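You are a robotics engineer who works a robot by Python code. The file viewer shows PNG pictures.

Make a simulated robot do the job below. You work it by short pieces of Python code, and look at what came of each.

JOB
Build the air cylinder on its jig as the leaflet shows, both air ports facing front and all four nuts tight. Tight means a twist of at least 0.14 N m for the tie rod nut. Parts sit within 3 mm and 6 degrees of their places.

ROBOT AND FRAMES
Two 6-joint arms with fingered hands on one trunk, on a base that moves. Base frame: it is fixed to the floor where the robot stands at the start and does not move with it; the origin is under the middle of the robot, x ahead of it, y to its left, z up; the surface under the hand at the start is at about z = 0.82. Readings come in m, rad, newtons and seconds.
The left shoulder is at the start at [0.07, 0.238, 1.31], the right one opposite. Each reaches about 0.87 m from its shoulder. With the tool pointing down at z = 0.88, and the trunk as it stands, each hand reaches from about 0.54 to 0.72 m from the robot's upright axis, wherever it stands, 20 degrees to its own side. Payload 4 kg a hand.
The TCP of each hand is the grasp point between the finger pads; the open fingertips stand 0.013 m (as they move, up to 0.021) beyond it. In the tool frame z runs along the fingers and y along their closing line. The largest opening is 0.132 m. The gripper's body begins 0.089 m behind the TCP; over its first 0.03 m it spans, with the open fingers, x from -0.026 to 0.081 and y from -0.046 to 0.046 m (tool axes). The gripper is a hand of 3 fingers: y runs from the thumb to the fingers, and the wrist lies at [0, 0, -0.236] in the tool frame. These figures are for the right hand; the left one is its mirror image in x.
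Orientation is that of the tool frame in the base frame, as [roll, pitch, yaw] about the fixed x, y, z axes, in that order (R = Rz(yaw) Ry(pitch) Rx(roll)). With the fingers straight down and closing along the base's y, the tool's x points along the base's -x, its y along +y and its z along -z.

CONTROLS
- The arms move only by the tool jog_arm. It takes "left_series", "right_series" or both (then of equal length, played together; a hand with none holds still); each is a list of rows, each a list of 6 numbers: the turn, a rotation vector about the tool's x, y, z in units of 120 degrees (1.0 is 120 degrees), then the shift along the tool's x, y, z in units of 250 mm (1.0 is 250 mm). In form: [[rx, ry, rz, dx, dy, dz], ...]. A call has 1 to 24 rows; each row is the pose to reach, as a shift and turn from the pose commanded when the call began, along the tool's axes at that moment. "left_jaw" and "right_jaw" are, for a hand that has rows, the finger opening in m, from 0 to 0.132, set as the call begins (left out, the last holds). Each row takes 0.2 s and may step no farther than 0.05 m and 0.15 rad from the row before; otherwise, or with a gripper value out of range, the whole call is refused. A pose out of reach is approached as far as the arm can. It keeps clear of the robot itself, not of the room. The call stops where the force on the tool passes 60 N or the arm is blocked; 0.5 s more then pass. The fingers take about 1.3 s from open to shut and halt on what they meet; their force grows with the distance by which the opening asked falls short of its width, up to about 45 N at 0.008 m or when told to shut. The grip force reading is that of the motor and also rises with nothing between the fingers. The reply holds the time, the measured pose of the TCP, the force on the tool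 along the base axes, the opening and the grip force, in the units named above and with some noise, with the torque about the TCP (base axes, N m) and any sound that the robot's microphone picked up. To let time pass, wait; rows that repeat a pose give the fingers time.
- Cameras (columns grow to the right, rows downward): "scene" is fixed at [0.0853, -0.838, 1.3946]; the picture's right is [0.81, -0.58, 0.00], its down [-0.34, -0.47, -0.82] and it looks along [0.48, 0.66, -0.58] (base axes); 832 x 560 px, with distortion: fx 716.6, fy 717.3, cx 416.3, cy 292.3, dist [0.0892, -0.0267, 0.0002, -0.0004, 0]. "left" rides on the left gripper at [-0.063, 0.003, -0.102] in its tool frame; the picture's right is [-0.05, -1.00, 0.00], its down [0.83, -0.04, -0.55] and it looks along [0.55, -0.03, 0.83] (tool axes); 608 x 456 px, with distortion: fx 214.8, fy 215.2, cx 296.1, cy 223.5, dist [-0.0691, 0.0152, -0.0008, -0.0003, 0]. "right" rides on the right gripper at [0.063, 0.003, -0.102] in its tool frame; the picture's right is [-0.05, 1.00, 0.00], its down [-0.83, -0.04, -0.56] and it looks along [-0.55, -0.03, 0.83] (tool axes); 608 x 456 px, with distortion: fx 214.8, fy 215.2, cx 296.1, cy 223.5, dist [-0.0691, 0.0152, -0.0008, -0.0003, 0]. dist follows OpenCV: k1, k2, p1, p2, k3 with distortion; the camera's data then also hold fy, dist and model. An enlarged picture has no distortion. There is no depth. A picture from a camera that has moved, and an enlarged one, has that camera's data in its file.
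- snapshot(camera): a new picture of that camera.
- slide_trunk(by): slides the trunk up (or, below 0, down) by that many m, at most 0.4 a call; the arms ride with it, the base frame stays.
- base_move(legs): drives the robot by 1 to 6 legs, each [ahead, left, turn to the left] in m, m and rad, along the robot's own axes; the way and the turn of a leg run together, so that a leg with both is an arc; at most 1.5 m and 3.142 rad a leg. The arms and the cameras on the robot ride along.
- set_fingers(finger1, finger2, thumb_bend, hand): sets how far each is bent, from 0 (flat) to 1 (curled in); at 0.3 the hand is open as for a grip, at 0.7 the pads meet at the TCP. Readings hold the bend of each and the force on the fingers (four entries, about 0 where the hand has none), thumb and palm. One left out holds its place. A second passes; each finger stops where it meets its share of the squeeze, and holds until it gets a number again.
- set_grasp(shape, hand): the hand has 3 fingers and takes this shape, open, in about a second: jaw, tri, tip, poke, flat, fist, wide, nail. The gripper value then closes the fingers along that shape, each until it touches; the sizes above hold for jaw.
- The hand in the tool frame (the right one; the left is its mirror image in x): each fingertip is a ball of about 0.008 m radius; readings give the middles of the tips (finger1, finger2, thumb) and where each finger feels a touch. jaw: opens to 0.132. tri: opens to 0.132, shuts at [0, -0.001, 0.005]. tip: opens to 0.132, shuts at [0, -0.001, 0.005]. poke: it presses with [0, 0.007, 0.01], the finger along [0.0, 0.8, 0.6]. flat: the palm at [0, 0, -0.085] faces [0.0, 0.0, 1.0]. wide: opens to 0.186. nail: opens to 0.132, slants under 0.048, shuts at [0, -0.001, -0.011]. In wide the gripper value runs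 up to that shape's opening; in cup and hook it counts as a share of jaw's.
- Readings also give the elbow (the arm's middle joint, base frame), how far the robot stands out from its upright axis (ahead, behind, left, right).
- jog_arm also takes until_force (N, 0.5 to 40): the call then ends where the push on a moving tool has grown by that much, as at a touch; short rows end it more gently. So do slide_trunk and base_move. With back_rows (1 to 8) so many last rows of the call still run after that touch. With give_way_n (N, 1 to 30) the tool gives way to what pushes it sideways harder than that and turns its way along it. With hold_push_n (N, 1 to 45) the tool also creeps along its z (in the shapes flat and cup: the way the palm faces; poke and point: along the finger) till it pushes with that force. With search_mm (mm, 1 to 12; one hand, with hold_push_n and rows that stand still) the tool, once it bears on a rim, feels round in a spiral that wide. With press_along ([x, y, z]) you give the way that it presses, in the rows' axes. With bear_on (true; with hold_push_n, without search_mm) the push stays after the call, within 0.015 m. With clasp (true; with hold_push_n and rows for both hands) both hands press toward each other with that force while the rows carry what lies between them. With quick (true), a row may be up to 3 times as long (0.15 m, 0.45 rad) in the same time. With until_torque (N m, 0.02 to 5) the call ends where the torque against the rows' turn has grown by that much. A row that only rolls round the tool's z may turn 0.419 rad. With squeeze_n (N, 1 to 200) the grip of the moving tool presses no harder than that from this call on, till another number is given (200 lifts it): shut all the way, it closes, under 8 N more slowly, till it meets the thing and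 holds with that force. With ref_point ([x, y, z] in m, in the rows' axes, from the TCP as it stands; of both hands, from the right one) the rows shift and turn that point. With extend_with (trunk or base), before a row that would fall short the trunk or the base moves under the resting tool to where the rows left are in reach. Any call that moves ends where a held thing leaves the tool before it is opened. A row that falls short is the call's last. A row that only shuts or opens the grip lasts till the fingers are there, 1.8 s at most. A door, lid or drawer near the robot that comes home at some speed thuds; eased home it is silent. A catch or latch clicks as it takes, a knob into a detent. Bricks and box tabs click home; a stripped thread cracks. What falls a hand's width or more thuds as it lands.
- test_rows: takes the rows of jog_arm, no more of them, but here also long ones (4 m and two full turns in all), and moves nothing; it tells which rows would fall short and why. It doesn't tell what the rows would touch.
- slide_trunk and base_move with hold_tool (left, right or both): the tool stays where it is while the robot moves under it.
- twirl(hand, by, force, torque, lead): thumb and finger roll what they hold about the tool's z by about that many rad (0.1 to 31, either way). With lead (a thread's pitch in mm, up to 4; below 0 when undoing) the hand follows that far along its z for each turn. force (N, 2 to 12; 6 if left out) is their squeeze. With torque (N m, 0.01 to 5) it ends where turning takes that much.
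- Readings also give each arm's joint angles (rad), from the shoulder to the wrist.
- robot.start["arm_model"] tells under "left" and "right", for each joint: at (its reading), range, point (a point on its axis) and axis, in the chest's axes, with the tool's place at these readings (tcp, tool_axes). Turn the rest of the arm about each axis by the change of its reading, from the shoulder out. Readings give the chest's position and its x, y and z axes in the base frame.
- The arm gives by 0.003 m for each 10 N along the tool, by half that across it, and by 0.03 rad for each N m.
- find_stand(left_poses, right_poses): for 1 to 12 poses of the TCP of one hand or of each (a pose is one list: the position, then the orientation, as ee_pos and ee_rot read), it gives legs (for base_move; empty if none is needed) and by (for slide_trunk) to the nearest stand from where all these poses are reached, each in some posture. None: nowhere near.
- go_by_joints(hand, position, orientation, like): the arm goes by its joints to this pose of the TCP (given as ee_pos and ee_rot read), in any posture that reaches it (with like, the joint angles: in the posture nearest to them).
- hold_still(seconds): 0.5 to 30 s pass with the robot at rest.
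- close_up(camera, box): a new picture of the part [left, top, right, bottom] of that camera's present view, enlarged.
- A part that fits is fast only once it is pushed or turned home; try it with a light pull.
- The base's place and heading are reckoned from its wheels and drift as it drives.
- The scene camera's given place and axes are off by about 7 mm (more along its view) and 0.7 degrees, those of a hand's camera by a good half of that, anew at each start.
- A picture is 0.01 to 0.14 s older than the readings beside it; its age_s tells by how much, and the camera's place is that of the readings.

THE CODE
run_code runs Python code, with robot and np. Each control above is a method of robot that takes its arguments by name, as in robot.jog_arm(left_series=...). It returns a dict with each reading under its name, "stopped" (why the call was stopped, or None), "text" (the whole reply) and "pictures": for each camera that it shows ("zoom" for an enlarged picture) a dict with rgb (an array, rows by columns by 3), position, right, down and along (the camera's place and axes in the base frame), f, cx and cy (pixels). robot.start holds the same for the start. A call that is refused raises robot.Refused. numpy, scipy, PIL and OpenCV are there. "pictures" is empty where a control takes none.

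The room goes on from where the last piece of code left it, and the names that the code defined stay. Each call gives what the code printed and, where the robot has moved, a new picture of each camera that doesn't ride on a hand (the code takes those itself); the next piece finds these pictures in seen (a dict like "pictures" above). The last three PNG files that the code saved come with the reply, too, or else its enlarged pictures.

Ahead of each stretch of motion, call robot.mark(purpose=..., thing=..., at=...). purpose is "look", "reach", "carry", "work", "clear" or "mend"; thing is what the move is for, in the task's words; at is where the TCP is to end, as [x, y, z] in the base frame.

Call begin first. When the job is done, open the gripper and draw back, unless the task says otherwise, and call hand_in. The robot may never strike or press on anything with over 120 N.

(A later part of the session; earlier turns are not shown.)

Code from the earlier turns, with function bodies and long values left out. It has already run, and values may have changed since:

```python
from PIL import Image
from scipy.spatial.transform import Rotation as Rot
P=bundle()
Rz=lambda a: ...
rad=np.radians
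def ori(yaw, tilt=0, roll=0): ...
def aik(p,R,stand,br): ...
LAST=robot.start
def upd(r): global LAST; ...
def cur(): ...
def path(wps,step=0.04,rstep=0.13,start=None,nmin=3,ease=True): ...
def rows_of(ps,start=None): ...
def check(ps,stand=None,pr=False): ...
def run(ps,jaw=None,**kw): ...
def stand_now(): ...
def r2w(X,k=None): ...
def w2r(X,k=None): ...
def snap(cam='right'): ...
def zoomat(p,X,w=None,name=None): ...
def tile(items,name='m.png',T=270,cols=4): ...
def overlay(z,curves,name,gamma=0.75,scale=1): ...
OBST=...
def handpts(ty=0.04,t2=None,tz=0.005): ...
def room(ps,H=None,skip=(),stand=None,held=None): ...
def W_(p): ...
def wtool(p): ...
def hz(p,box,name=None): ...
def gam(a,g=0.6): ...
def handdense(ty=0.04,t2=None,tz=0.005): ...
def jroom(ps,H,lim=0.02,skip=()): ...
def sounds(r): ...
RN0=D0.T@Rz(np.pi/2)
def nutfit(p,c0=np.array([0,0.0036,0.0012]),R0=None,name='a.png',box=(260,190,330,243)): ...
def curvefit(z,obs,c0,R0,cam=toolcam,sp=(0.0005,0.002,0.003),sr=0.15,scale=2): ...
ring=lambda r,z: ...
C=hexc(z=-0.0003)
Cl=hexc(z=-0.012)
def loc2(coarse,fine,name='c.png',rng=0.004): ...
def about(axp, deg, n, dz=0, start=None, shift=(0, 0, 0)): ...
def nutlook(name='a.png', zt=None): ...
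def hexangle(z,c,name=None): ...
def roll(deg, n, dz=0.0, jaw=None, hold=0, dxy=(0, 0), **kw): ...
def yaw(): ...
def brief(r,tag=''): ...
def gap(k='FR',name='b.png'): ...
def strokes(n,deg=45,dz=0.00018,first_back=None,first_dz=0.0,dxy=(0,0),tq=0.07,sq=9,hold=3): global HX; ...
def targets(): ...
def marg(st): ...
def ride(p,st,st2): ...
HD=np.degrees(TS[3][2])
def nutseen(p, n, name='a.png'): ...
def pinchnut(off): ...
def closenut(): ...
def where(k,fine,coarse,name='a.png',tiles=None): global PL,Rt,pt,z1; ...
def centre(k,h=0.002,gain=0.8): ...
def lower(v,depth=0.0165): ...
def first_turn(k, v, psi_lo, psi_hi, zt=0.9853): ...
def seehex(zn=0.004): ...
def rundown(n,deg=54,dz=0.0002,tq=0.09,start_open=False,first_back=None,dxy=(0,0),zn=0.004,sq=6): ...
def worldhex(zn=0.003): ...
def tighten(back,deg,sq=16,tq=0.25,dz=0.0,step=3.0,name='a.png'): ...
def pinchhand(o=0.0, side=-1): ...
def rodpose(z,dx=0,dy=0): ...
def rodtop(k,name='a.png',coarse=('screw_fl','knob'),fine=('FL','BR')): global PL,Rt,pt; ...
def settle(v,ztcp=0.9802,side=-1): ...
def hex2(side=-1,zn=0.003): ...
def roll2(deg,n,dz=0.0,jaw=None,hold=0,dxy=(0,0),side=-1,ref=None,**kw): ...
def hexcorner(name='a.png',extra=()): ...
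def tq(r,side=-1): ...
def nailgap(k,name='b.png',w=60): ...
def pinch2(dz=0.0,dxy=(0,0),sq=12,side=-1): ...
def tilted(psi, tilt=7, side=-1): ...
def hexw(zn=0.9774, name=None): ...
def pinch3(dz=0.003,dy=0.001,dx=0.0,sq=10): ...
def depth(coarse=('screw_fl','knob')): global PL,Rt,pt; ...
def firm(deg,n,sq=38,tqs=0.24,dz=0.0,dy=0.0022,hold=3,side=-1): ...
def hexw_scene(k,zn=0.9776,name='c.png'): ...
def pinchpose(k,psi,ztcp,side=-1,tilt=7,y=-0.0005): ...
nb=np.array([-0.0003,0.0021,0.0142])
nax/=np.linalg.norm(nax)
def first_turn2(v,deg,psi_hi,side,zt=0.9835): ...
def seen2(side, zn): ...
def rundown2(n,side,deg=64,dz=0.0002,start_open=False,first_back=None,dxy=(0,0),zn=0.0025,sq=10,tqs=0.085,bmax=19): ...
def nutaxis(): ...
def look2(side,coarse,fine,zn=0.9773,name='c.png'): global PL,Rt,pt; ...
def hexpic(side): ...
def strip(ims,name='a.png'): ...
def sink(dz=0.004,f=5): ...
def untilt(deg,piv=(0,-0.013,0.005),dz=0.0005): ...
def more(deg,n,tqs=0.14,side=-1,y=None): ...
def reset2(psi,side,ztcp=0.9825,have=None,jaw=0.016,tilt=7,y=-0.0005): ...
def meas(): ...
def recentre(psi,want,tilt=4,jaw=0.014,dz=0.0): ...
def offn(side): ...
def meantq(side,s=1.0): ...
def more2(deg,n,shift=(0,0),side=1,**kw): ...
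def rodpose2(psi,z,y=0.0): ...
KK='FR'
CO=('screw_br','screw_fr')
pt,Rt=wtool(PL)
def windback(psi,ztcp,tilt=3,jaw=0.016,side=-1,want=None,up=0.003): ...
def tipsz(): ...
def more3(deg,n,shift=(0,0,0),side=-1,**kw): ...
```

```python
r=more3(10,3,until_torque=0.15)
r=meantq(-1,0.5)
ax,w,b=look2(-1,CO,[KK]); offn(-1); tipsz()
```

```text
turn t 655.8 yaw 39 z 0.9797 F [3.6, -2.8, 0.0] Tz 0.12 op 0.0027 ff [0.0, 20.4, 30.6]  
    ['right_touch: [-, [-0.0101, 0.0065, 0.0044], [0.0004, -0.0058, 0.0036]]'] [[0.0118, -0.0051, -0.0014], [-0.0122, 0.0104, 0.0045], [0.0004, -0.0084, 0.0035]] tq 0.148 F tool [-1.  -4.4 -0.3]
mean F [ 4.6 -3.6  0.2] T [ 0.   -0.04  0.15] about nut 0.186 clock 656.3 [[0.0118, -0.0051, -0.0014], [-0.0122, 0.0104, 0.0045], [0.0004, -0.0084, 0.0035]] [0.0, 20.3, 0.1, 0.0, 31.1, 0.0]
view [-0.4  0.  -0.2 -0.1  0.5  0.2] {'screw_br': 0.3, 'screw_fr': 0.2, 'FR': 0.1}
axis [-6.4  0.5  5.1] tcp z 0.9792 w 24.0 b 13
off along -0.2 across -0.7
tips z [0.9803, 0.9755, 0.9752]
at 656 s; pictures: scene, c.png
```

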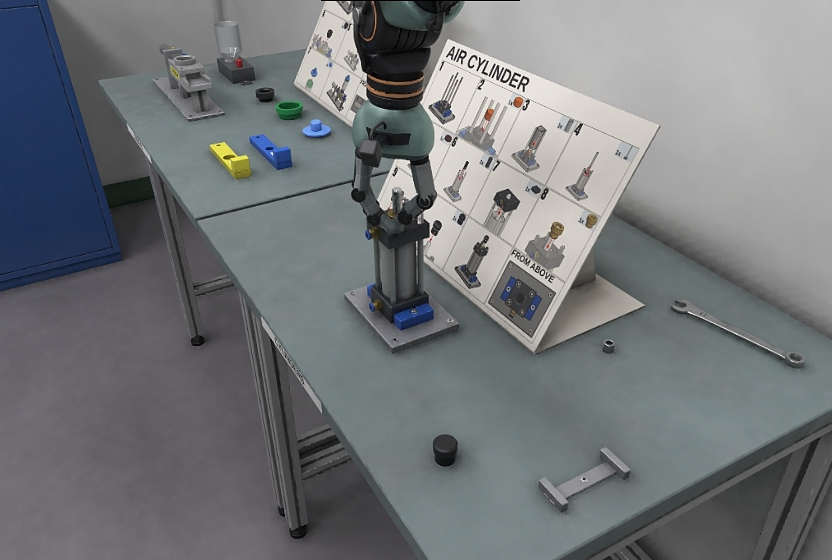

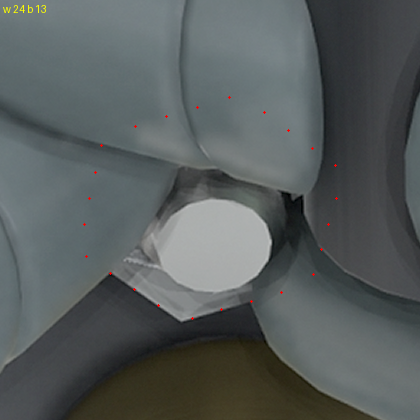

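```python
r=more3(8,3,shift=(0,0.0004,0.0003),squeeze_n=38,until_torque=0.15)
r=meantq(-1,0.5)
ax,w,b=look2(-1,CO,[KK]); offn(-1); tipsz()
```

```text
turn t 657.5 yaw 31 z 0.9785 F [4.5, -5.3, 2.1] Tz 0.19 op 0.0026 ff [0.0, 22.4, 36.1]  
    ['right_touch: [-, [-0.0113, 0.0058, 0.0048], [0.0, -0.0055, 0.0035]]'] [[0.0124, -0.0063, -0.0015], [-0.0122, 0.0104, 0.0045], [0.0004, -0.0084, 0.0035]] tq 0.235 F tool [-1.1 -6.7 -2.6]
mean F [ 4.1 -6.1  3.5] T [ 0.04 -0.04  0.15] about nut 0.197 clock 658.0 [[0.0124, -0.0063, -0.0015], [-0.0122, 0.0104, 0.0045], [0.0004, -0.0084, 0.0035]] [0.0, 22.5, 0.1, 0.1, 36.4, 0.0]
view [-0.8  0.6 -0.2  1.1  1.3  0.5] {'screw_br': 0.8, 'screw_fr': 0.2, 'FR': 0.2}
axis [-6.3  0.5  5.1] tcp z 0.9789 w 18.0 b 15
off along -0.2 across -0.6
tips z [0.9799, 0.9752, 0.9748]
at 658 s; pictures: scene, c.png
```

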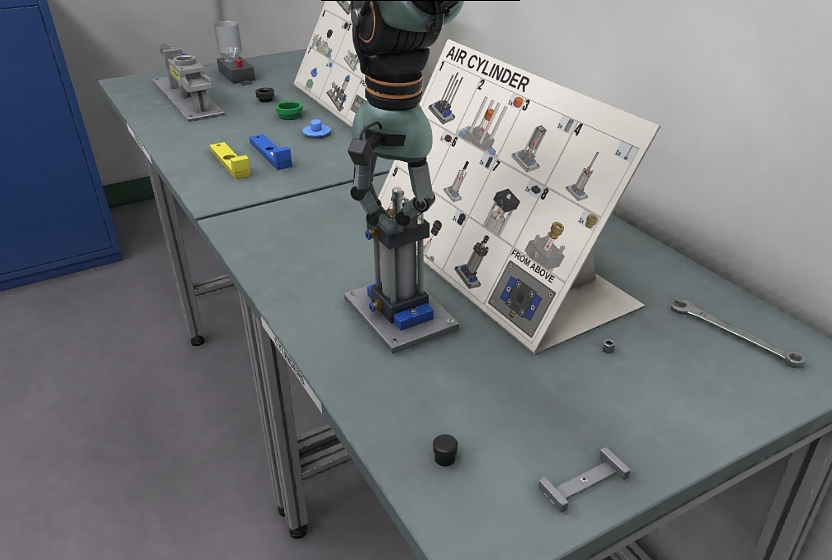

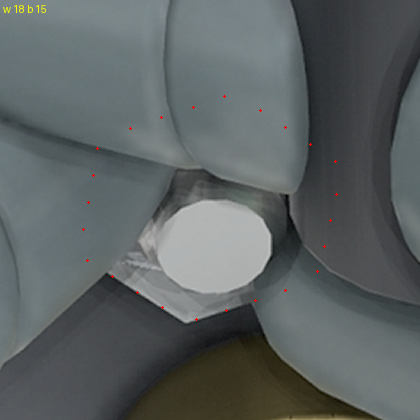

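```python
print(stand_now(), LAST['chest position'], LAST['right_joint angles'])
```

```text
(np.float64(-0.09922022637614591), np.float64(-0.4502545497994723), np.float64(1.3965064749160632), 1.487) [-0.0987, -0.4473, 1.487] [-0.559, 1.255, 0.0, 1.644, -1.887, 0.979, 2.485]
at 658 s; pictures: none, as the robot has not moved
```

```python
print(OBST)
S0=stand_now(); NC=w2r(P['nutC'])
def hoverC(psi,z,R=None):
    R=ori(psi-HD); g=NC-R@np.array([0,0.003,0]); g[2]=z; return g,R
for ch in (1.487,1.45,1.42,1.39,1.36,1.33):
    S=(S0[0],S0[1],S0[2],ch); print(ch,[check([hoverC(psi,z)],S)[0] for psi in (102,162) for z in (0.96,0.90,0.86,0.834)], 'BR',check([(w2r(P['BR'])+[0,0,z],ori(170)) for z in (0.03,0.015,0.0)],S))
for psi in (42,102,162):
    print(psi,room([hoverC(psi,z) for z in (1.0,0.95,0.9,0.86,0.834)],H=handpts(0.019),skip=('table','nutC'),stand=(S0[0],S0[1],S0[2],1.39)))
ps_=snap('scene'); z=zoomat(ps_,P['nutC'],26); Image.fromarray(gam(z['rgb'],0.7)).save('a.png')
```

```text
{'knob': (array([ 0.4089, -0.4296,  0.8448]), 0.013, 0.846)}
1.487 [0.48, -1.0, -1.0, -1.0, 0.5, -1.0, -1.0, -1.0] BR [0.69, 0.76, 0.81]
1.45 [0.14, 0.35, -1.0, -1.0, 0.1, 0.37, -1.0, -1.0] BR [-1.0, -1.0, 0.65]
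1.42 [-1.0, 0.52, 0.27, -1.0, -1.0, 0.53, 0.29, -1.0] BR [-1.0, -1.0, -1.0]
1.39 [-1.0, 0.14, 0.47, 0.3, -1.0, 0.1, 0.48, 0.33] BR [-1.0, -1.0, -1.0]
1.36 [-1.0, -1.0, 0.34, 0.49, -1.0, -1.0, 0.32, 0.5] BR [-1.0, -1.0, -1.0]
1.33 [-1.0, -1.0, -1.0, 0.28, -1.0, -1.0, -1.0, 0.26] BR [-1.0, -1.0, -1.0]
42 {'leaf': (-0.009, 2)}
102 {'leaf': (-0.001, 4)}
162 {'leaf': (-0.015, 1)}
at 658 s; pictures: a.png
```

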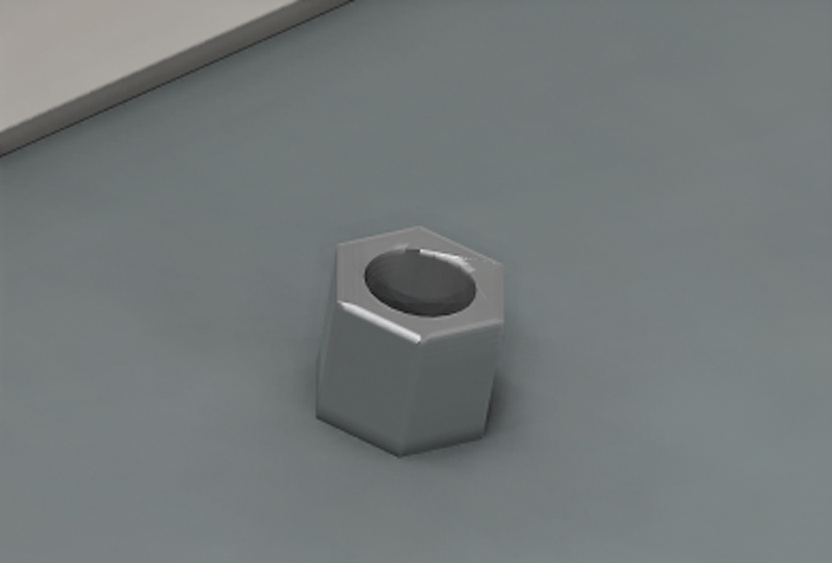

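```python
z=zoomat(ps_,pt+Rt@np.array([0,0,-0.15]),220)
cs=[]
for zz,rr in ((-0.138,0.028),(-0.15,0.031),(-0.165,0.031),(-0.18,0.031),(-0.195,0.035),(-0.21,0.04)):
    a=np.linspace(0,2*np.pi,40); cs.append(pt+np.c_[rr*np.cos(a),rr*np.sin(a),np.full(40,zz)]@Rt.T)
overlay(z,[np.vstack(cs)],'a.png',scale=1.3,gamma=0.6)
E0=np.array([0.603,-0.359,0.822]);E1=np.array([0.749,-0.372,1.087])
z=zoomat(ps_,(E0+E1)/2,380); overlay(z,[E0+(E1-E0)*np.linspace(0,1,30)[:,None]],'b.png',scale=1.3,gamma=0.9)
```

```text
at 658 s; pictures: a.png, b.png
```

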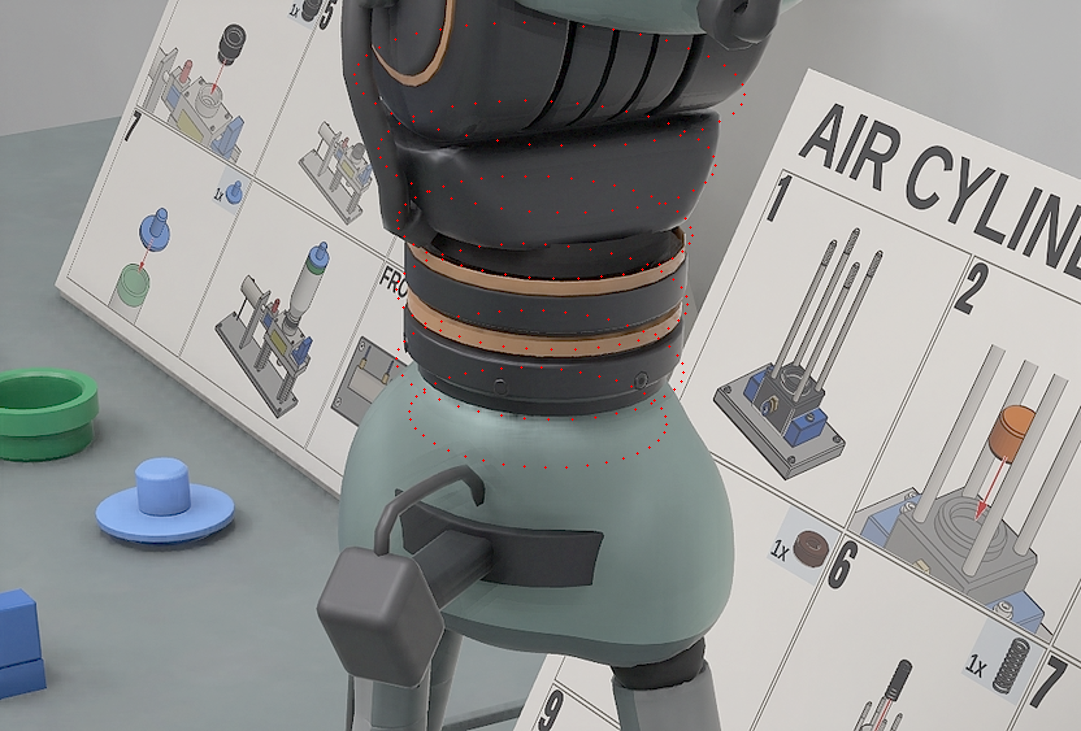

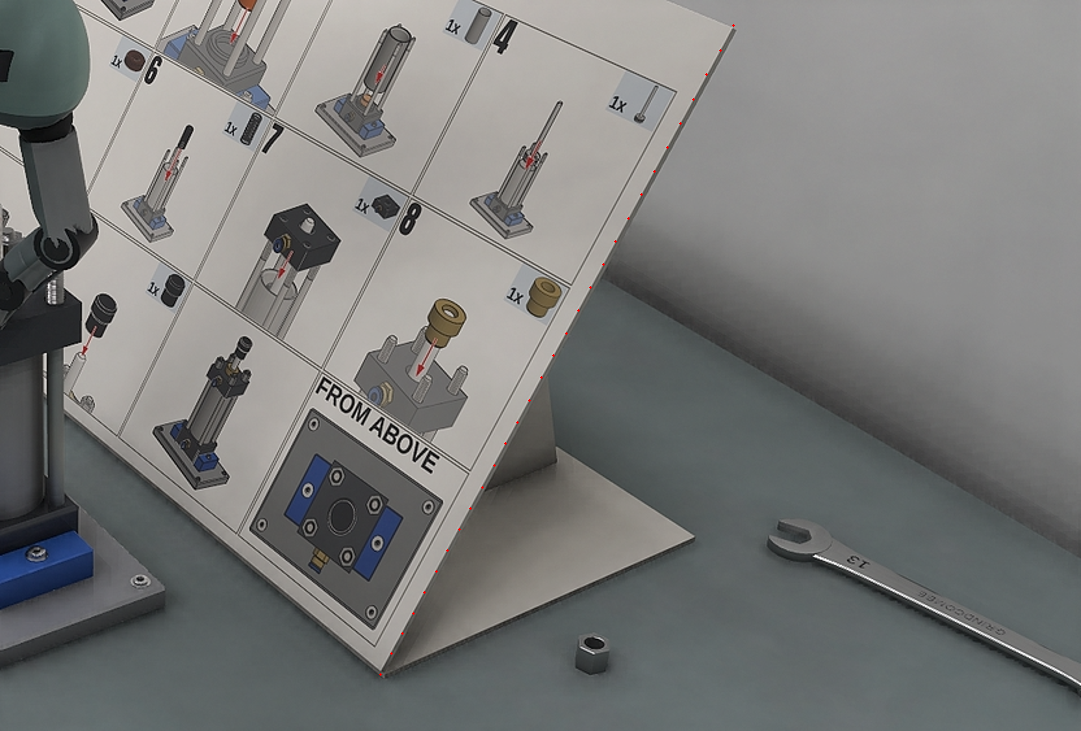

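```python
p,R=cur(); h=R@np.array([0,-0.0025,0]); h[2]=0
w0=(p+h,R); w1=(p+h+[0,0,0.006],R); w2=(p+h+[-0.002,-0.004,0.019],ori(33-HD))
w3=(np.array([0.515,-0.30,0.998]),ori(55-HD)); w4=(np.array([0.585,-0.425,0.985]),ori(88-HD)); g=hoverC(102,0.962); g=(g[0]+[0.002,-0.014,0],g[1])
PS=[(p+h*0.6,R),w0]+path([w1,w2],start=w0,step=0.008,ease=False,nmin=3)+path([w3,w4,g],start=w2,step=0.035)
print(len(PS),check(PS)); print(jroom(PS[1:],handdense(0.018),lim=0.008)); print(room(PS,H=handpts(0.019),skip=('table',)))
print(robot.test_rows(right_series=rows_of(PS,cur()))['text'][:300])
S=stand_now()
for dz in (0,0.03,0.06,0.1): print(dz,room([(g[0]-[0,0,dz],g[1])],H=handpts(0.019),skip=('table',),stand=(S[0],S[1],S[2],S[3]-dz)))
print(np.round([aik(a,b,S,1) for a,b in PS],2))
```

```text
18 [0.54, 0.54, 0.52, 0.49, 0.47, 0.47, -1.0, -1.0, -1.0, -1.0, -1.0, -1.0, -1.0, -1.0, -1.0, -1.0, 0.41, 0.47]
{'cap': (0.0016, 0), 'port': (0.004, 0), 'FR': (0.003, 0), 'flange': (0.0051, 0), 'nFR': (-0.0005, 0)}
{'leaf': (0.023, 17)}
right hand would fall short: row 7, 8, 9, 10, 11, 12, 13, 14, 15, 16, 17, 18 (row 7: the arm can't take that pose from this posture; short by 0.022 m and 0.122 rad; another posture of the arm reaches the last pose; with extend_with the robot looks for a place from which the rows are in reach)
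right 
0 {'leaf': (0.023, 0)}
0.03 {'leaf': (0.017, 0)}
0.06 {'leaf': (0.016, 0)}
0.1 {'leaf': (0.015, 0)}
Traceback (most recent call last):
  File "code277", line 9, in <module>
    print(np.round([aik(a,b,S,1) for a,b in PS],2))
          ~~~~~~~~^^^^^^^^^^^^^^^^^^^^^^^^^^^^^^^^
ValueError: setting an array element with a sequence. The requested array has an inhomogeneous shape after 1 dimensions. The detected shape was (18,) + inhomogeneous part.
at 658 s; pictures: scene
```

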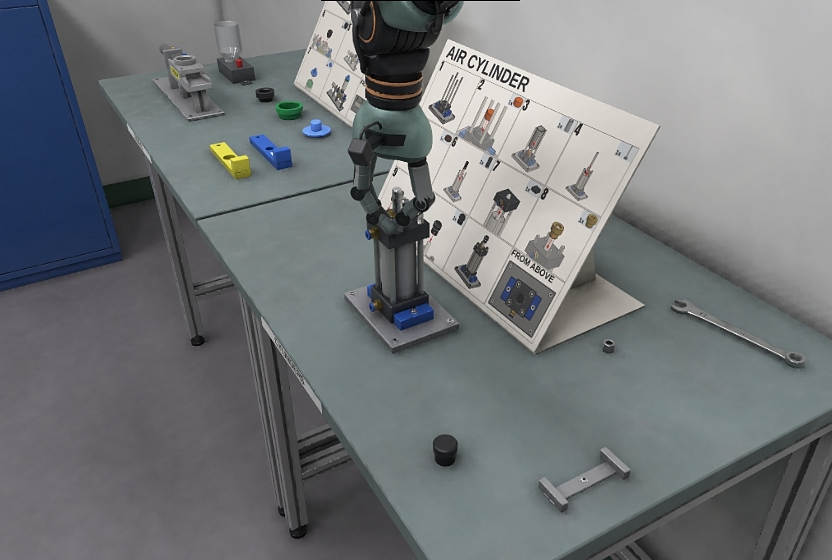

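```python
xs=np.arange(0.46,0.72,0.02)
for z in (1.0,0.98,0.96,0.94,0.92):
    print('z',z,'   ',' '.join('%5.2f'%x for x in xs))
    for y in (-0.22,-0.25,-0.28,-0.32,-0.36,-0.40,-0.44):
        print('  y %.2f'%y,' '.join('%5.2f'%check([(np.array([x,y,z]),ori(70))],S)[0] for x in xs))
```

```text
z 1.0      0.46  0.48  0.50  0.52  0.54  0.56  0.58  0.60  0.62  0.64  0.66  0.68  0.70
  y -0.22  0.64  0.66  0.69  0.73  0.79  0.80  0.77  0.74  0.71  0.67  0.51  0.31 -1.00
  y -0.25 -1.00 -1.00 -1.00 -1.00  0.47  0.59  0.69  0.79  0.82  0.74  0.60  0.43  0.15
  y -0.28 -1.00 -1.00 -1.00 -1.00 -1.00 -1.00 -1.00  0.49  0.66  0.80  0.67  0.51  0.30
  y -0.32 -1.00 -1.00 -1.00 -1.00 -1.00 -1.00 -1.00 -1.00 -1.00  0.42  0.67  0.59  0.41
  y -0.36 -1.00 -1.00 -1.00 -1.00 -1.00 -1.00 -1.00 -1.00 -1.00 -1.00 -1.00  0.57  0.47
  y -0.40 -1.00 -1.00 -1.00 -1.00 -1.00 -1.00 -1.00 -1.00 -1.00 -1.00 -1.00  0.18  0.50
  y -0.44 -1.00 -1.00 -1.00 -1.00 -1.00 -1.00 -1.00 -1.00 -1.00 -1.00 -1.00 -1.00  0.35
z 0.98      0.46  0.48  0.50  0.52  0.54  0.56  0.58  0.60  0.62  0.64  0.66  0.68  0.70
  y -0.22  0.71  0.73  0.76  0.80  0.80  0.78  0.76  0.74  0.72  0.59  0.42  0.15 -1.00
  y -0.25  0.48  0.50  0.54  0.58  0.64  0.71  0.79  0.84  0.80  0.67  0.52  0.32 -1.00
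  y -0.28 -1.00 -1.00 -1.00 -1.00 -1.00  0.43  0.55  0.67  0.78  0.74  0.60  0.42  0.14
  y -0.32 -1.00 -1.00 -1.00 -1.00 -1.00 -1.00 -1.00 -1.00  0.46  0.63  0.67  0.51  0.29
  y -0.36 -1.00 -1.00 -1.00 -1.00 -1.00 -1.00 -1.00 -1.00 -1.00  0.26  0.53  0.56  0.37
  y -0.40 -1.00 -1.00 -1.00 -1.00 -1.00 -1.00 -1.00 -1.00 -1.00 -1.00  0.19  0.50  0.41
  y -0.44 -1.00 -1.00 -1.00 -1.00 -1.00 -1.00 -1.00 -1.00 -1.00 -1.00 -1.00  0.28  0.41
z 0.96      0.46  0.48  0.50  0.52  0.54  0.56  0.58  0.60  0.62  0.64  0.66  0.68  0.70
  y -0.22  0.70  0.74  0.77  0.79  0.79  0.78  0.76  0.75  0.65  0.50  0.30 -1.00 -1.00
  y -0.25  0.59  0.61  0.64  0.68  0.73  0.79  0.86  0.83  0.73  0.59  0.42  0.15 -1.00
  y -0.28  0.35  0.37  0.41  0.46  0.52  0.60  0.68  0.77  0.79  0.66  0.51  0.30 -1.00
  y -0.32 -1.00 -1.00 -1.00 -1.00 -1.00 -1.00  0.36  0.50  0.63  0.73  0.59  0.41  0.11
  y -0.36 -1.00 -1.00 -1.00 -1.00 -1.00 -1.00 -1.00 -1.00  0.33  0.51  0.64  0.47  0.23
  y -0.40 -1.00 -1.00 -1.00 -1.00 -1.00 -1.00 -1.00 -1.00 -1.00  0.24  0.47  0.50  0.28
  y -0.44 -1.00 -1.00 -1.00 -1.00 -1.00 -1.00 -1.00 -1.00 -1.00 -0.07  0.26  0.51  0.28
z 0.94      0.46  0.48  0.50  0.52  0.54  0.56  0.58  0.60  0.62  0.64  0.66  0.68  0.70
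  y -0.22  0.64  0.68  0.70  0.72  0.74  0.74  0.74  0.70  0.56  0.39  0.10 -1.00 -1.00
  y -0.25  0.66  0.68  0.71  0.75  0.80  0.85  0.85  0.77  0.65  0.49  0.29 -1.00 -1.00
  y -0.28  0.49  0.51  0.54  0.58  0.63  0.70  0.77  0.83  0.71  0.57  0.40  0.10 -1.00
  y -0.32  0.17  0.19  0.23  0.30  0.37  0.45  0.54  0.63  0.74  0.65  0.49  0.27 -1.00
  y -0.36 -1.00 -1.00 -1.00 -1.00 -1.00  0.09  0.26  0.39  0.52  0.66  0.55  0.35 -1.00
  y -0.40 -1.00 -1.00 -1.00 -1.00 -1.00 -1.00 -1.00  0.11  0.30  0.46  0.57  0.39  0.07
  y -0.44 -1.00 -1.00 -1.00 -1.00 -1.00 -1.00 -1.00 -1.00  0.08  0.28  0.47  0.39  0.08
z 0.92      0.46  0.48  0.50  0.52  0.54  0.56  0.58  0.60  0.62  0.64  0.66  0.68  0.70
  y -0.22  0.59  0.62  0.65  0.67  0.68  0.69  0.69  0.60  0.45  0.23 -1.00 -1.00 -1.00
  y -0.25  0.66  0.70  0.73  0.76  0.78  0.79  0.79  0.69  0.55  0.37  0.07 -1.00 -1.00
  y -0.28  0.57  0.59  0.62  0.66  0.71  0.77  0.85  0.75  0.62  0.47  0.25 -1.00 -1.00
  y -0.32  0.35  0.37  0.41  0.45  0.51  0.57  0.65  0.74  0.69  0.55  0.37  0.02 -1.00
  y -0.36  0.09  0.11  0.15  0.21  0.28  0.35  0.44  0.54  0.65  0.60  0.43  0.18 -1.00
  y -0.40 -1.00 -1.00 -1.00 -1.00 -0.00  0.12  0.23  0.35  0.47  0.61  0.47  0.24 -1.00
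  y -0.44 -1.00 -1.00 -1.00 -1.00 -1.00 -0.14  0.03  0.17  0.31  0.46  0.47  0.24 -1.00
at 658 s; pictures: none, as the robot has not moved
```

```python
g=hoverC(102,0.955); g=(g[0]+[0.002,-0.014,0],g[1]); print(g[0],w2[0])
w2=(p+h+[-0.001,-0.006,0.0165],ori(33-HD))
WP=[(np.array([0.503,-0.252,0.982]),ori(42-HD)),(np.array([0.54,-0.292,0.95]),ori(58-HD)),(np.array([0.585,-0.365,0.922]),ori(80-HD)),(np.array([0.625,-0.428,0.922]),ori(96-HD)),(np.array([0.662,-0.437,0.938]),ori(102-HD)),g]
PS=[(p+h*0.6,R),w0]+path([w1,w2],start=w0,step=0.008,ease=False,nmin=3)+path(WP,start=w2,step=0.032)
print(len(PS),check(PS)); print(jroom(PS[3:],handdense(0.018),lim=0.008)); print(room(PS,H=handpts(0.019),skip=('table',)))
print(robot.test_rows(right_series=rows_of(PS,cur()))['text'][:300])
for a,b in PS: print(np.round(a,3),np.round(aik(a,b,S,1),2))
```

```text
[ 0.6847 -0.4327  0.955 ] [ 0.4864 -0.2302  0.9975]
18 [0.54, 0.54, 0.52, 0.5, 0.47, 0.55, 0.5, 0.5, 0.5, 0.48, 0.47, 0.44, 0.37, 0.33, 0.41, 0.51, 0.47, 0.44]
{'FR': (-0.0028, 2), 'nFR': (-0.0013, 3), 'cap': (0.0027, 3)}
{'leaf': (0.02, 12)}
every row is in reach
right fingertips at the last pose, as now bent (base frame): [[0.689, -0.443, 0.956], [0.668, -0.422, 0.95], [0.689, -0.43, 0.952]]
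[ 0.488 -0.225  0.978] [-0.53  1.22  0.    1.63 -1.9   1.01  2.46]
[ 0.488 -0.226  0.978] [-0.53  1.23  0.    1.63 -1.9   1.    2.46]
[ 0.488 -0.226  0.985] [-0.56  1.27  0.    1.64 -1.86  0.97  2.48]
[ 0.488 -0.228  0.99 ] [-0.56  1.28  0.    1.66 -1.89  1.01  2.5 ]
[ 0.487 -0.232  0.995] [-0.57  1.3   0.    1.68 -1.9   1.04  2.53]
[ 0.493 -0.24   0.99 ] [-0.6   1.32  0.    1.67 -1.88  1.    2.45]
[ 0.506 -0.256  0.979] [-0.65  1.34  0.    1.62 -1.84  0.93  2.28]
[ 0.522 -0.272  0.965] [-0.65  1.3   0.    1.55 -1.83  0.91  2.06]
[ 0.539 -0.291  0.951] [-0.65  1.26  0.    1.47 -1.81  0.89  1.84]
[ 0.554 -0.312  0.939] [-0.67  1.24  0.    1.4  -1.76  0.86  1.63]
[ 0.568 -0.336  0.928] [-0.68  1.22  0.    1.32 -1.72  0.82  1.41]
[ 0.582 -0.36   0.922] [-0.72  1.21  0.    1.26 -1.64  0.79  1.18]
[ 0.597 -0.388  0.922] [-0.78  1.23  0.    1.2  -1.51  0.74  0.95]
[ 0.612 -0.416  0.922] [-0.82  1.24  0.    1.12 -1.39  0.72  0.7 ]
[ 0.633 -0.431  0.923] [-0.75  1.2   0.    1.   -1.37  0.77  0.47]
[ 0.661 -0.437  0.937] [-0.64  1.19  0.    0.86 -1.35  0.87  0.28]
[ 0.678 -0.435  0.949] [-0.55  1.18  0.    0.77 -1.38  0.93  0.22]
[ 0.685 -0.433  0.955] [-0.51  1.19  0.    0.74 -1.39  0.96  0.2 ]
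at 658 s; pictures: scene
```

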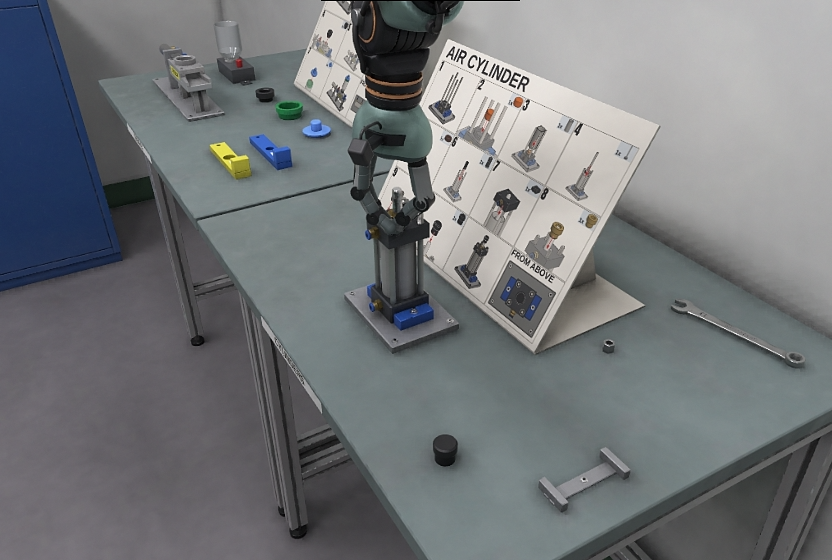

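```python
h=R@np.array([0,-0.003,0]); h[2]=0; ex=R[:,0]*[1,1,0]; relax=R@np.array([0,0.0037,0])*[1,1,0]
w0=(p+h+[0,0,0.001],R); w1=(p+h+ex*0.012+[0,0,0.005],R); w2=(p+h+ex*0.03+[0,-0.003,0.005],ori(32-HD))
WP=[w1,w2,(np.array([0.472,-0.272,0.962]),ori(38-HD)),(np.array([0.53,-0.308,0.938]),ori(58-HD)),(np.array([0.585,-0.368,0.92]),ori(80-HD)),(np.array([0.625,-0.428,0.92]),ori(96-HD)),(np.array([0.662,-0.437,0.938]),ori(102-HD)),g]
WP=[(a-relax*(i>1),b) for i,(a,b) in enumerate(WP)]
PS=[(p+h*0.6,R),w0,(p+h+ex*0.003+[0,0,0.004],R)]+path(WP,start=(p+h+ex*0.003+[0,0,0.004],R),step=0.026)
AP=[(a+relax,b) for a,b in PS]
print(len(PS),check(AP)); 
dense=[((1-s)*a[0]+s*b[0],a[1]) for a,b in zip(AP[1:],AP[2:]) for s in (0,.25,.5,.75)]
print(jroom(dense,handdense(0.018),lim=0.012)); print(room(AP,H=handpts(0.019),skip=('table',)))
print(robot.test_rows(right_series=rows_of(PS,cur()))['text'][:100])
```

```text
20 [0.54, 0.53, 0.51, 0.45, 0.38, 0.43, 0.41, 0.41, 0.43, 0.44, 0.44, 0.44, 0.42, 0.38, 0.35, 0.39, 0.46, 0.53, 0.46, 0.44]
{'cap': (0.0026, 0), 'port': (0.0046, 0), 'FL': (0.0103, 0), 'FR': (0.0054, 5), 'flange': (0.0066, 0), 'nFR': (0.002, 5), 'nFL': (0.0077, 0)}
{'leaf': (0.019, 13)}
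every row is in reach
right fingertips at the last pose, as now bent (base frame): [[0.691, -0.446,
at 658 s; pictures: scene
```

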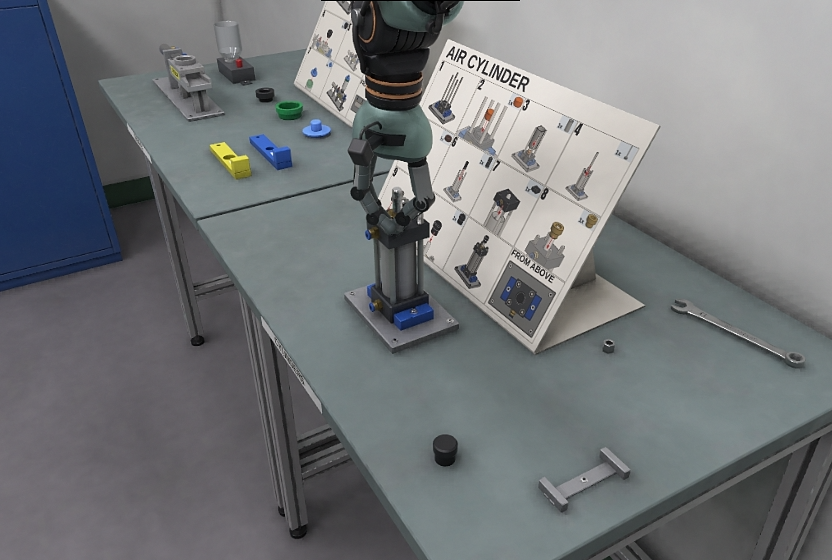

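```python
robot.mark(purpose='clear',thing='tie rod nut',at=[float(x) for x in w2[0]])
r=run(PS[:3],jaw=0.02); brief(r,'open'); print(sounds(r),r['right_fingertips'],np.round((cur()[0]-AP[2][0])*1e3,1))
t=np.array(r['right_fingertips'])
if t[1,1]>0.015 and t[2,1]<-0.015 and np.linalg.norm(r['right_force'])<3:
    robot.mark(purpose='reach',thing='tie rod nut',at=[float(x) for x in AP[-1][0]])
    r=run(AP[3:]); brief(r,'over C'); print(sounds(r),cur()[0],r['chest position'])
    p_=snap(); Image.fromarray(gam(p_['rgb'],0.7)).save('b.png')
```

```text
open t 659.0 yaw 31 z 0.9814 F [-0.1, -0.2, -0.6] Tz 0.03 op 0.0178 ff [0.0, 0.1, 0.0]  
[] [[0.0118, 0.0098, 0.0032], [-0.0119, 0.0184, 0.0047], [0.0009, -0.0172, 0.002]] [-1.5  0.4 -1.1]
over C t 662.7 yaw 102 z 0.9576 F [0.0, 0.2, -0.6] Tz -0.01 op 0.0202 ff [0.1, 0.0, 0.0]  
[] [ 0.6856 -0.434   0.9576] [-0.0985, -0.4466, 1.4876]
at 663 s; pictures: scene, b.png
```

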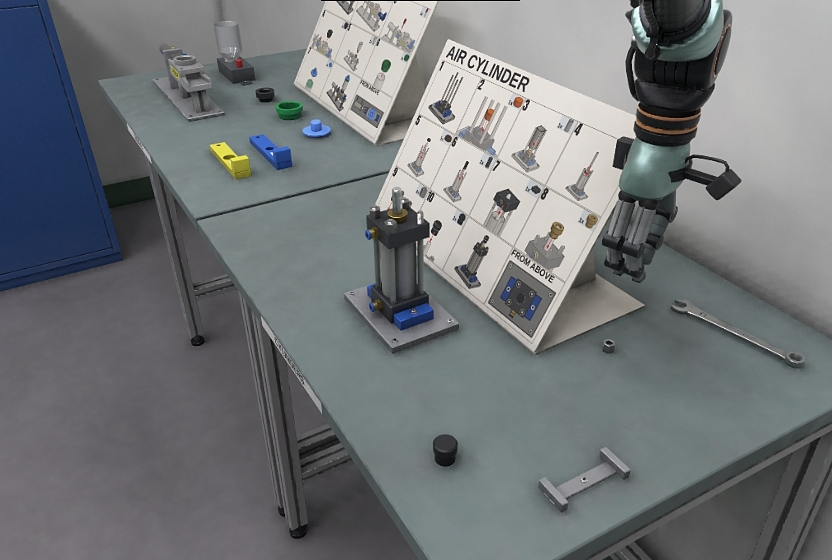

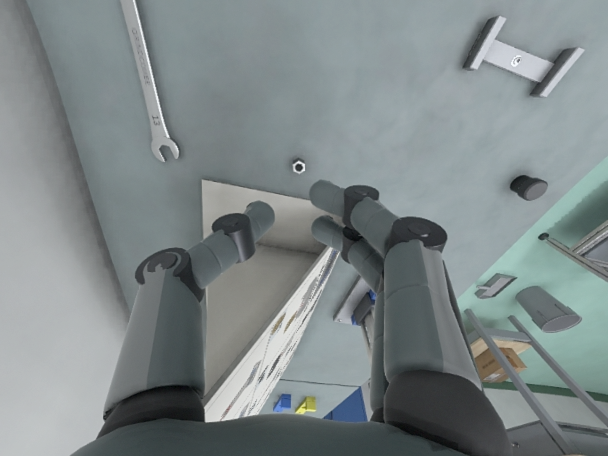

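```python
ps_=snap('scene')
PL=loc2(['nutC','knob'],[],name='c.png'); pt,Rt=wtool(PL); print(pt,r2w(cur()[0]))
z=zoomat(ps_,pt+Rt@np.array([-0.01,0,-0.15]),170)
cs=[]
for x in (-0.03,-0.04,-0.05):
    cs.append(np.array([pt+Rt@np.array([x,y,zz]) for y in (0.012,) for zz in np.arange(-0.10,-0.221,-0.01)]))
a=np.linspace(0,2*np.pi,40); cs.append(pt+np.c_[0.03*np.cos(a),0.03*np.sin(a),np.full(40,-0.165)]@Rt.T)
overlay(z,cs,'a.png',scale=1.3,gamma=0.55)
```

```text
view [-0.3 -0.2  0.2 -0.7  0.5 -0.3] {'nutC': 0.5, 'knob': 0.4}
[ 0.6894 -0.4216  0.9563] [ 0.689  -0.422   0.9576]
at 663 s; pictures: c.png, a.png
```

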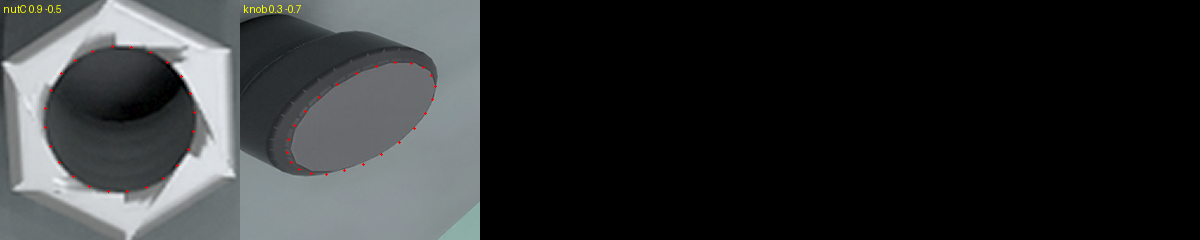

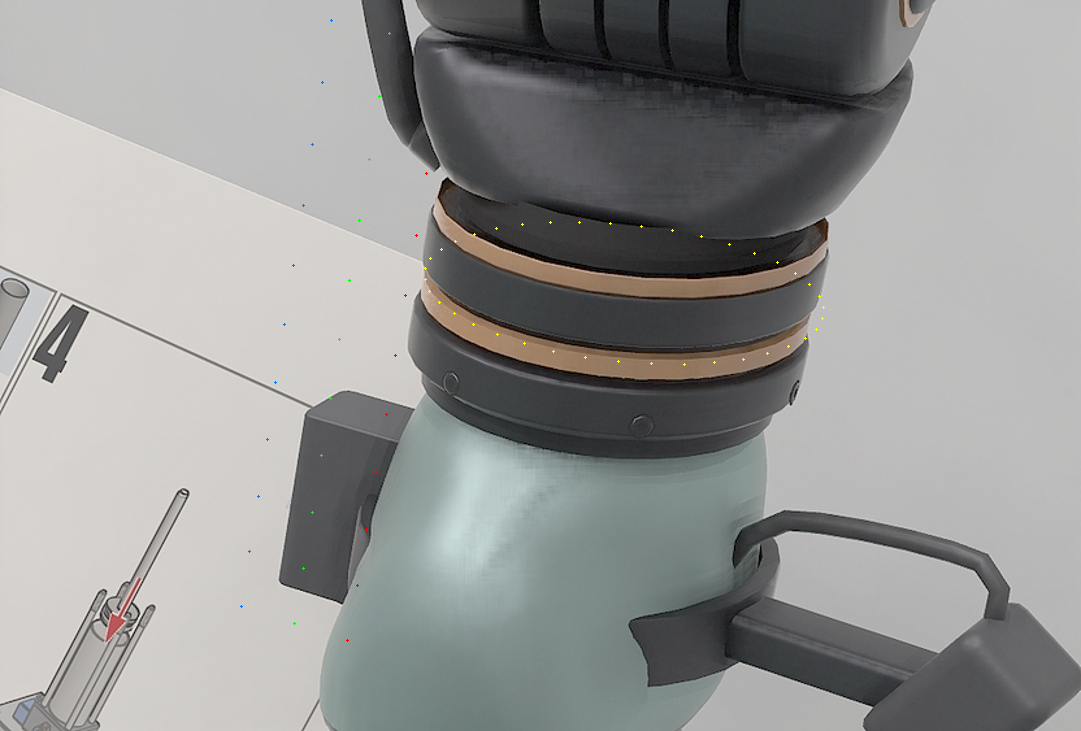

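```python
robot.mark(purpose='reach',thing='tie rod nut',at=[float(x) for x in cur()[0]-[0,0,0.097]])
r=upd(robot.slide_trunk(by=-0.097)); brief(r,'trunk'); print(cur()[0],r['chest position'],sounds(r))
PL=loc2(['nutC','knob'],[],name=None); off,pt=nutseen(PL,'nutC'); pt,Rt=wtool(PL); print('nut in tool',np.round(off*1e3,1),pt)
za=hz(PL,[250,150,340,218]); a,o,uv=hexangle(za,off); print('hex',a,o)
tile([(za,uv.mean(0),uv,'a %.0f'%a)],'b.png',T=400,cols=1)
```

```text
trunk t 664.5 yaw 102 z 0.8609 F [-0.3, -0.5, 0.6] Tz -0.01 op 0.0202 ff [0.0, 0.0, 0.0]  
[ 0.6848 -0.4326  0.8609] [-0.0989, -0.448, 1.3889] []
view [ 0.2 -0.3 -0.  -1.  -0.4 -0. ] {'nutC': 0.4}
nut in tool [-15.1   4.   28.4] [ 0.69   -0.4213  0.8603]
hex 0.0 [0. 0.]
at 664 s; pictures: scene, a.png, b.png
```

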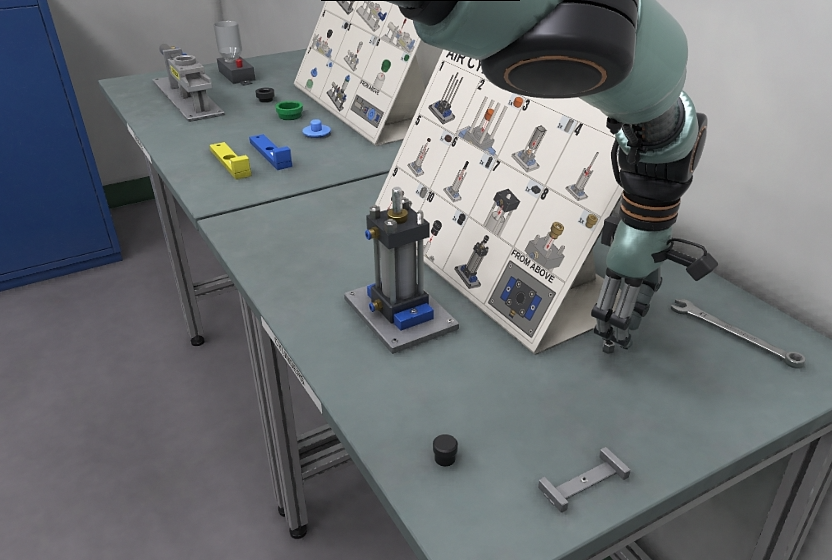

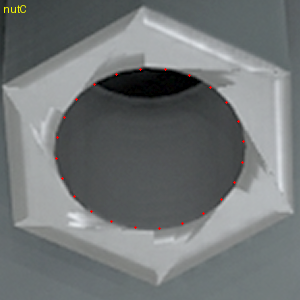

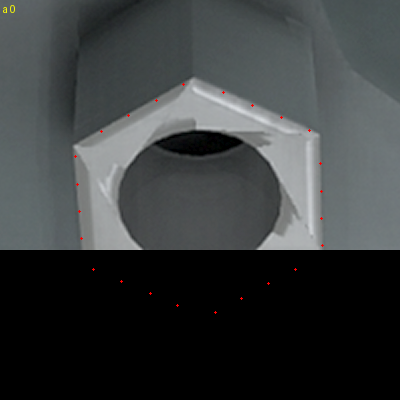

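```python
p,R=cur(); c=p+R@off; Rg=R@Rot.from_rotvec([0,rad(-3),0]).as_matrix(); g0=c-Rg@np.array([-0.0005,0.003,0.002]); hh=p[2]-g0[2]; print(hh)
robot.mark(purpose='reach',thing='tie rod nut',at=[float(x) for x in g0])
zs=[0.002,0.005,0.009,0.013,0.017,0.021]+list(hh+np.array([-0.0035,-0.0015,0,0.0015,0.003,0.0045,0.006]))
PS=[]
for i,z in enumerate(zs):
    s=min(1,(i+1)/4); q=p+(g0-p)*s; q[2]=p[2]-z; PS.append((q,R@Rot.from_rotvec([0,rad(-3*min(1,(i+1)/3)),0]).as_matrix()))
print(check(PS))
r=run(PS,until_force=3); brief(r,'down'); print(sounds(r),r['right_fingertips'])
p1=snap(); za=hz(p1,[250,180,340,248]); a,o,uv=hexangle(za,np.array([0,0.0032,0.0024])); print('hex',a,'offset mm',o/10.8)
tile([(za,uv.mean(0),uv,'a %.0f'%a)],'b.png',T=456,cols=1)
ps_=snap('scene'); z=zoomat(ps_,P['nutC']+[0,0,0.07],200); Image.fromarray(gam(z['rgb'],0.7)).save('a.png')
```

```text
0.026458690433093013
[0.45, 0.43, 0.41, 0.4, 0.37, 0.34, 0.33, 0.32, 0.3, 0.29, 0.28, 0.27, 0.25]
down t 667.2 yaw 101 z 0.8362 F [0.7, 0.1, 1.6] Tz 0.01 op 0.0203 ff [1.3, 0.0, 0.1]  stopped in row 11 (right hand): the force on the tool changed by as much as was asked; the
['right_touch: [[0.0163, 0.017, 0.0146], -, -]'] [[0.0117, 0.0176, 0.0049], [-0.0119, 0.0184, 0.0047], [0.0, -0.0177, 0.0039]]
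hex 0.0 offset mm [-1.4815 -0.3704]
at 667 s; pictures: scene, b.png, a.png
```

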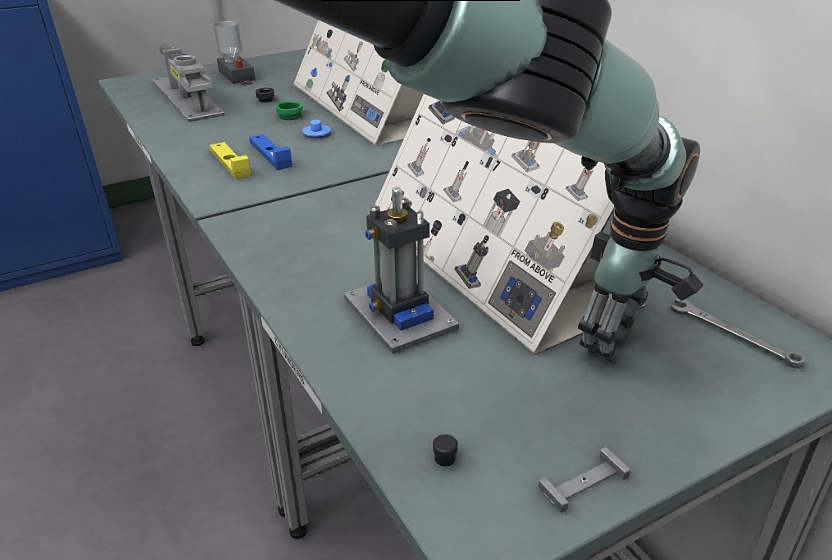

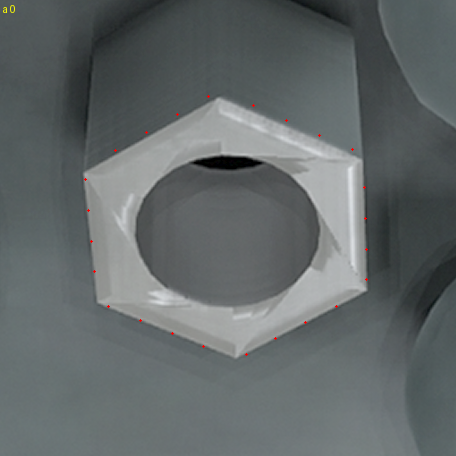

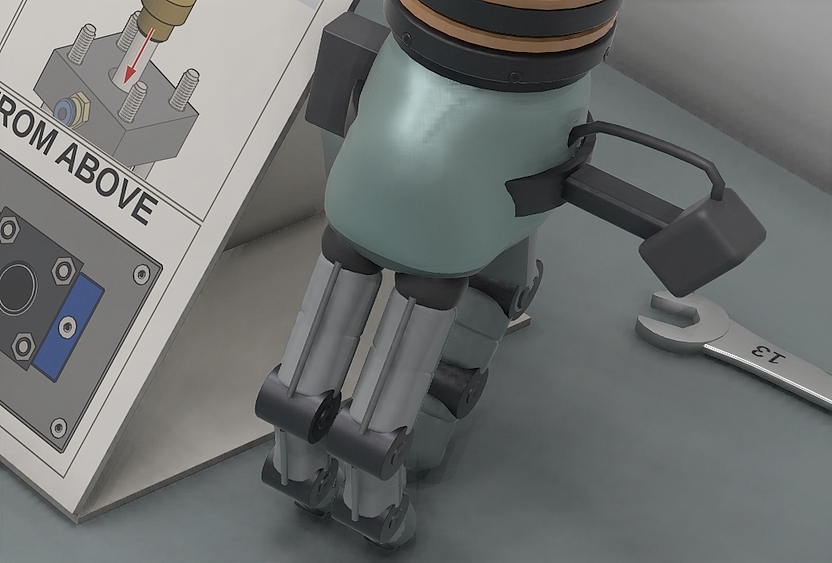

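```python
p,R=cur(); h=R@np.array([0,-0.0008,0]); h[2]=0
r=run([(p+h+[0,0,-0.0006],R),(p+h+[0,0,-0.0012],R)]+[(p+h+[0,0,-0.002],R)]*4,jaw=0.001,squeeze_n=6); brief(r,'shut'); print(sounds(r),r['right_fingertips'])
p1=snap(); za=hz(p1,[250,180,340,248]); Image.fromarray(gam(za['rgb'],0.6)).save('a.png')
```

```text
shut t 669.3 yaw 102 z 0.8346 F [-0.7, -0.7, 6.2] Tz 0.0 op 0.0027 ff [6.5, 3.3, 7.8]  
['right_touch: [[0.0104, 0.0059, 0.0088], [-0.0058, 0.0047, 0.0047], [0.001, -0.0059, 0.0067]]'] [[0.0113, 0.0082, 0.0046], [-0.0116, 0.0081, 0.0049], [-0.0002, -0.0103, 0.0039]]
at 669 s; pictures: scene, a.png
```

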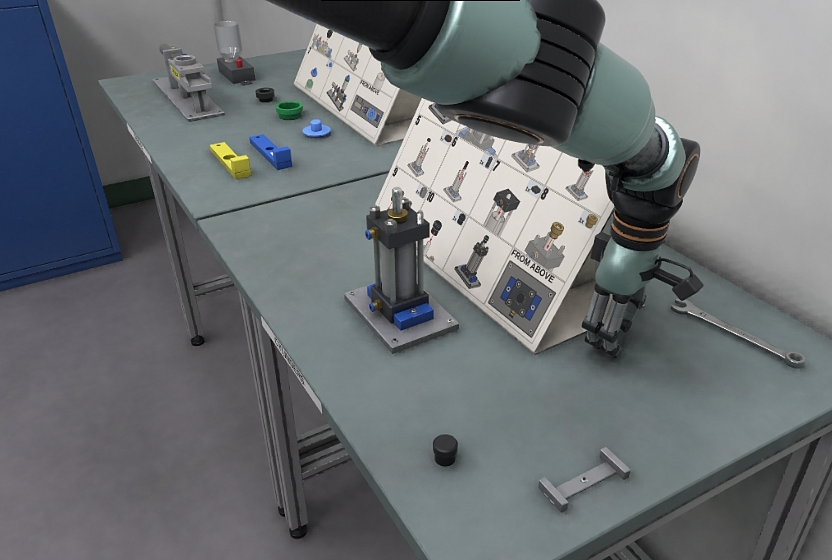

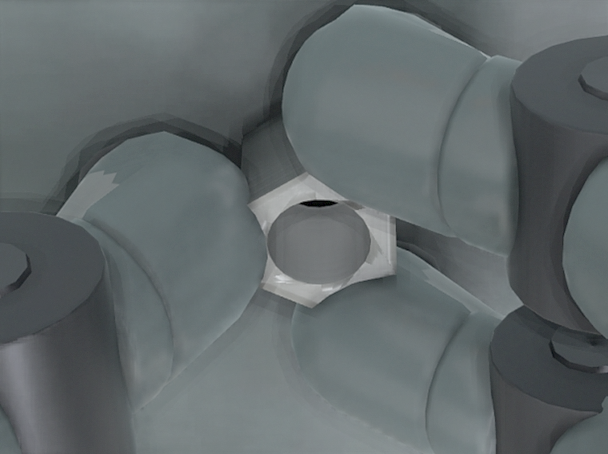

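```python
p,R=cur(); robot.mark(purpose='carry',thing='tie rod nut',at=[float(x) for x in w2r(P['BR'])+[0,0,0.003]])
r=run([(p+[0,0,0.003],R),(p+[0,-0.001,0.008],R),(p+[0.001,-0.006,0.016],R),(p+[0.002,-0.012,0.023],R)]); brief(r,'lift'); print(sounds(r),r['right_fingertips'])
if not r['stopped'] and min(r['right_finger forces'][i] for i in (0,1,4))>1:
    r=upd(robot.slide_trunk(by=0.098)); brief(r,'trunk'); print(cur()[0],r['chest position'],sounds(r))
p1=snap(); za=hz(p1,[255,185,335,245]); Image.fromarray(gam(za['rgb'],0.6)).resize((1216,912),Image.BICUBIC).save('a.png')
ps_=snap('scene'); z=zoomat(ps_,r2w(cur()[0])-[0,0,0.008],44); Image.fromarray(gam(z['rgb'],0.6)).save('b.png')
print(nb,nax); print(np.round(C,4),np.round(Cl,4) if 'Cl' in globals() else None,RN0)
```

```text
lift t 670.7 yaw 102 z 0.8562 F [0.0, 0.0, -0.2] Tz -0.01 op 0.0026 ff [3.4, 3.4, 5.4]  
['right_touch: [[0.0057, 0.0053, 0.0055], [-0.0059, 0.005, 0.0051], [0.0, -0.0042, 0.0037]]'] [[0.0125, 0.0084, 0.0051], [-0.0116, 0.0081, 0.0049], [-0.0002, -0.0103, 0.0039]]
trunk t 672.4 yaw 102 z 0.9551 F [-0.3, 0.1, -0.1] Tz -0.02 op 0.0026 ff [3.4, 3.3, 5.3]  
[ 0.6843 -0.4299  0.9551] [-0.1001, -0.4474, 1.4873] ['right_touch: [[0.0056, 0.0053, 0.0047], [-0.0057, 0.0053, 0.0049], [-0.0001, -0.0038, 0.0043]]']
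[-0.0003  0.0021  0.0142] [ 0.007   0.043  -0.9991]
[[ 0.0065  0.0038 -0.0003]
 [ 0.      0.0075 -0.0003]
 [-0.0065  0.0038 -0.0003]
 [-0.0065 -0.0038 -0.0003]
 [-0.     -0.0075 -0.0003]
 [ 0.0065 -0.0038 -0.0003]] [[ 0.0065  0.0038 -0.012 ]
 [ 0.      0.0075 -0.012 ]
 [-0.0065  0.0038 -0.012 ]
 [-0.0065 -0.0038 -0.012 ]
 [-0.     -0.0075 -0.012 ]
 [ 0.0065 -0.0038 -0.012 ]] [[-0.  1.  0.]
 [ 1.  0.  0.]
 [ 0.  0. -1.]]
at 672 s; pictures: scene, a.png, b.png
```

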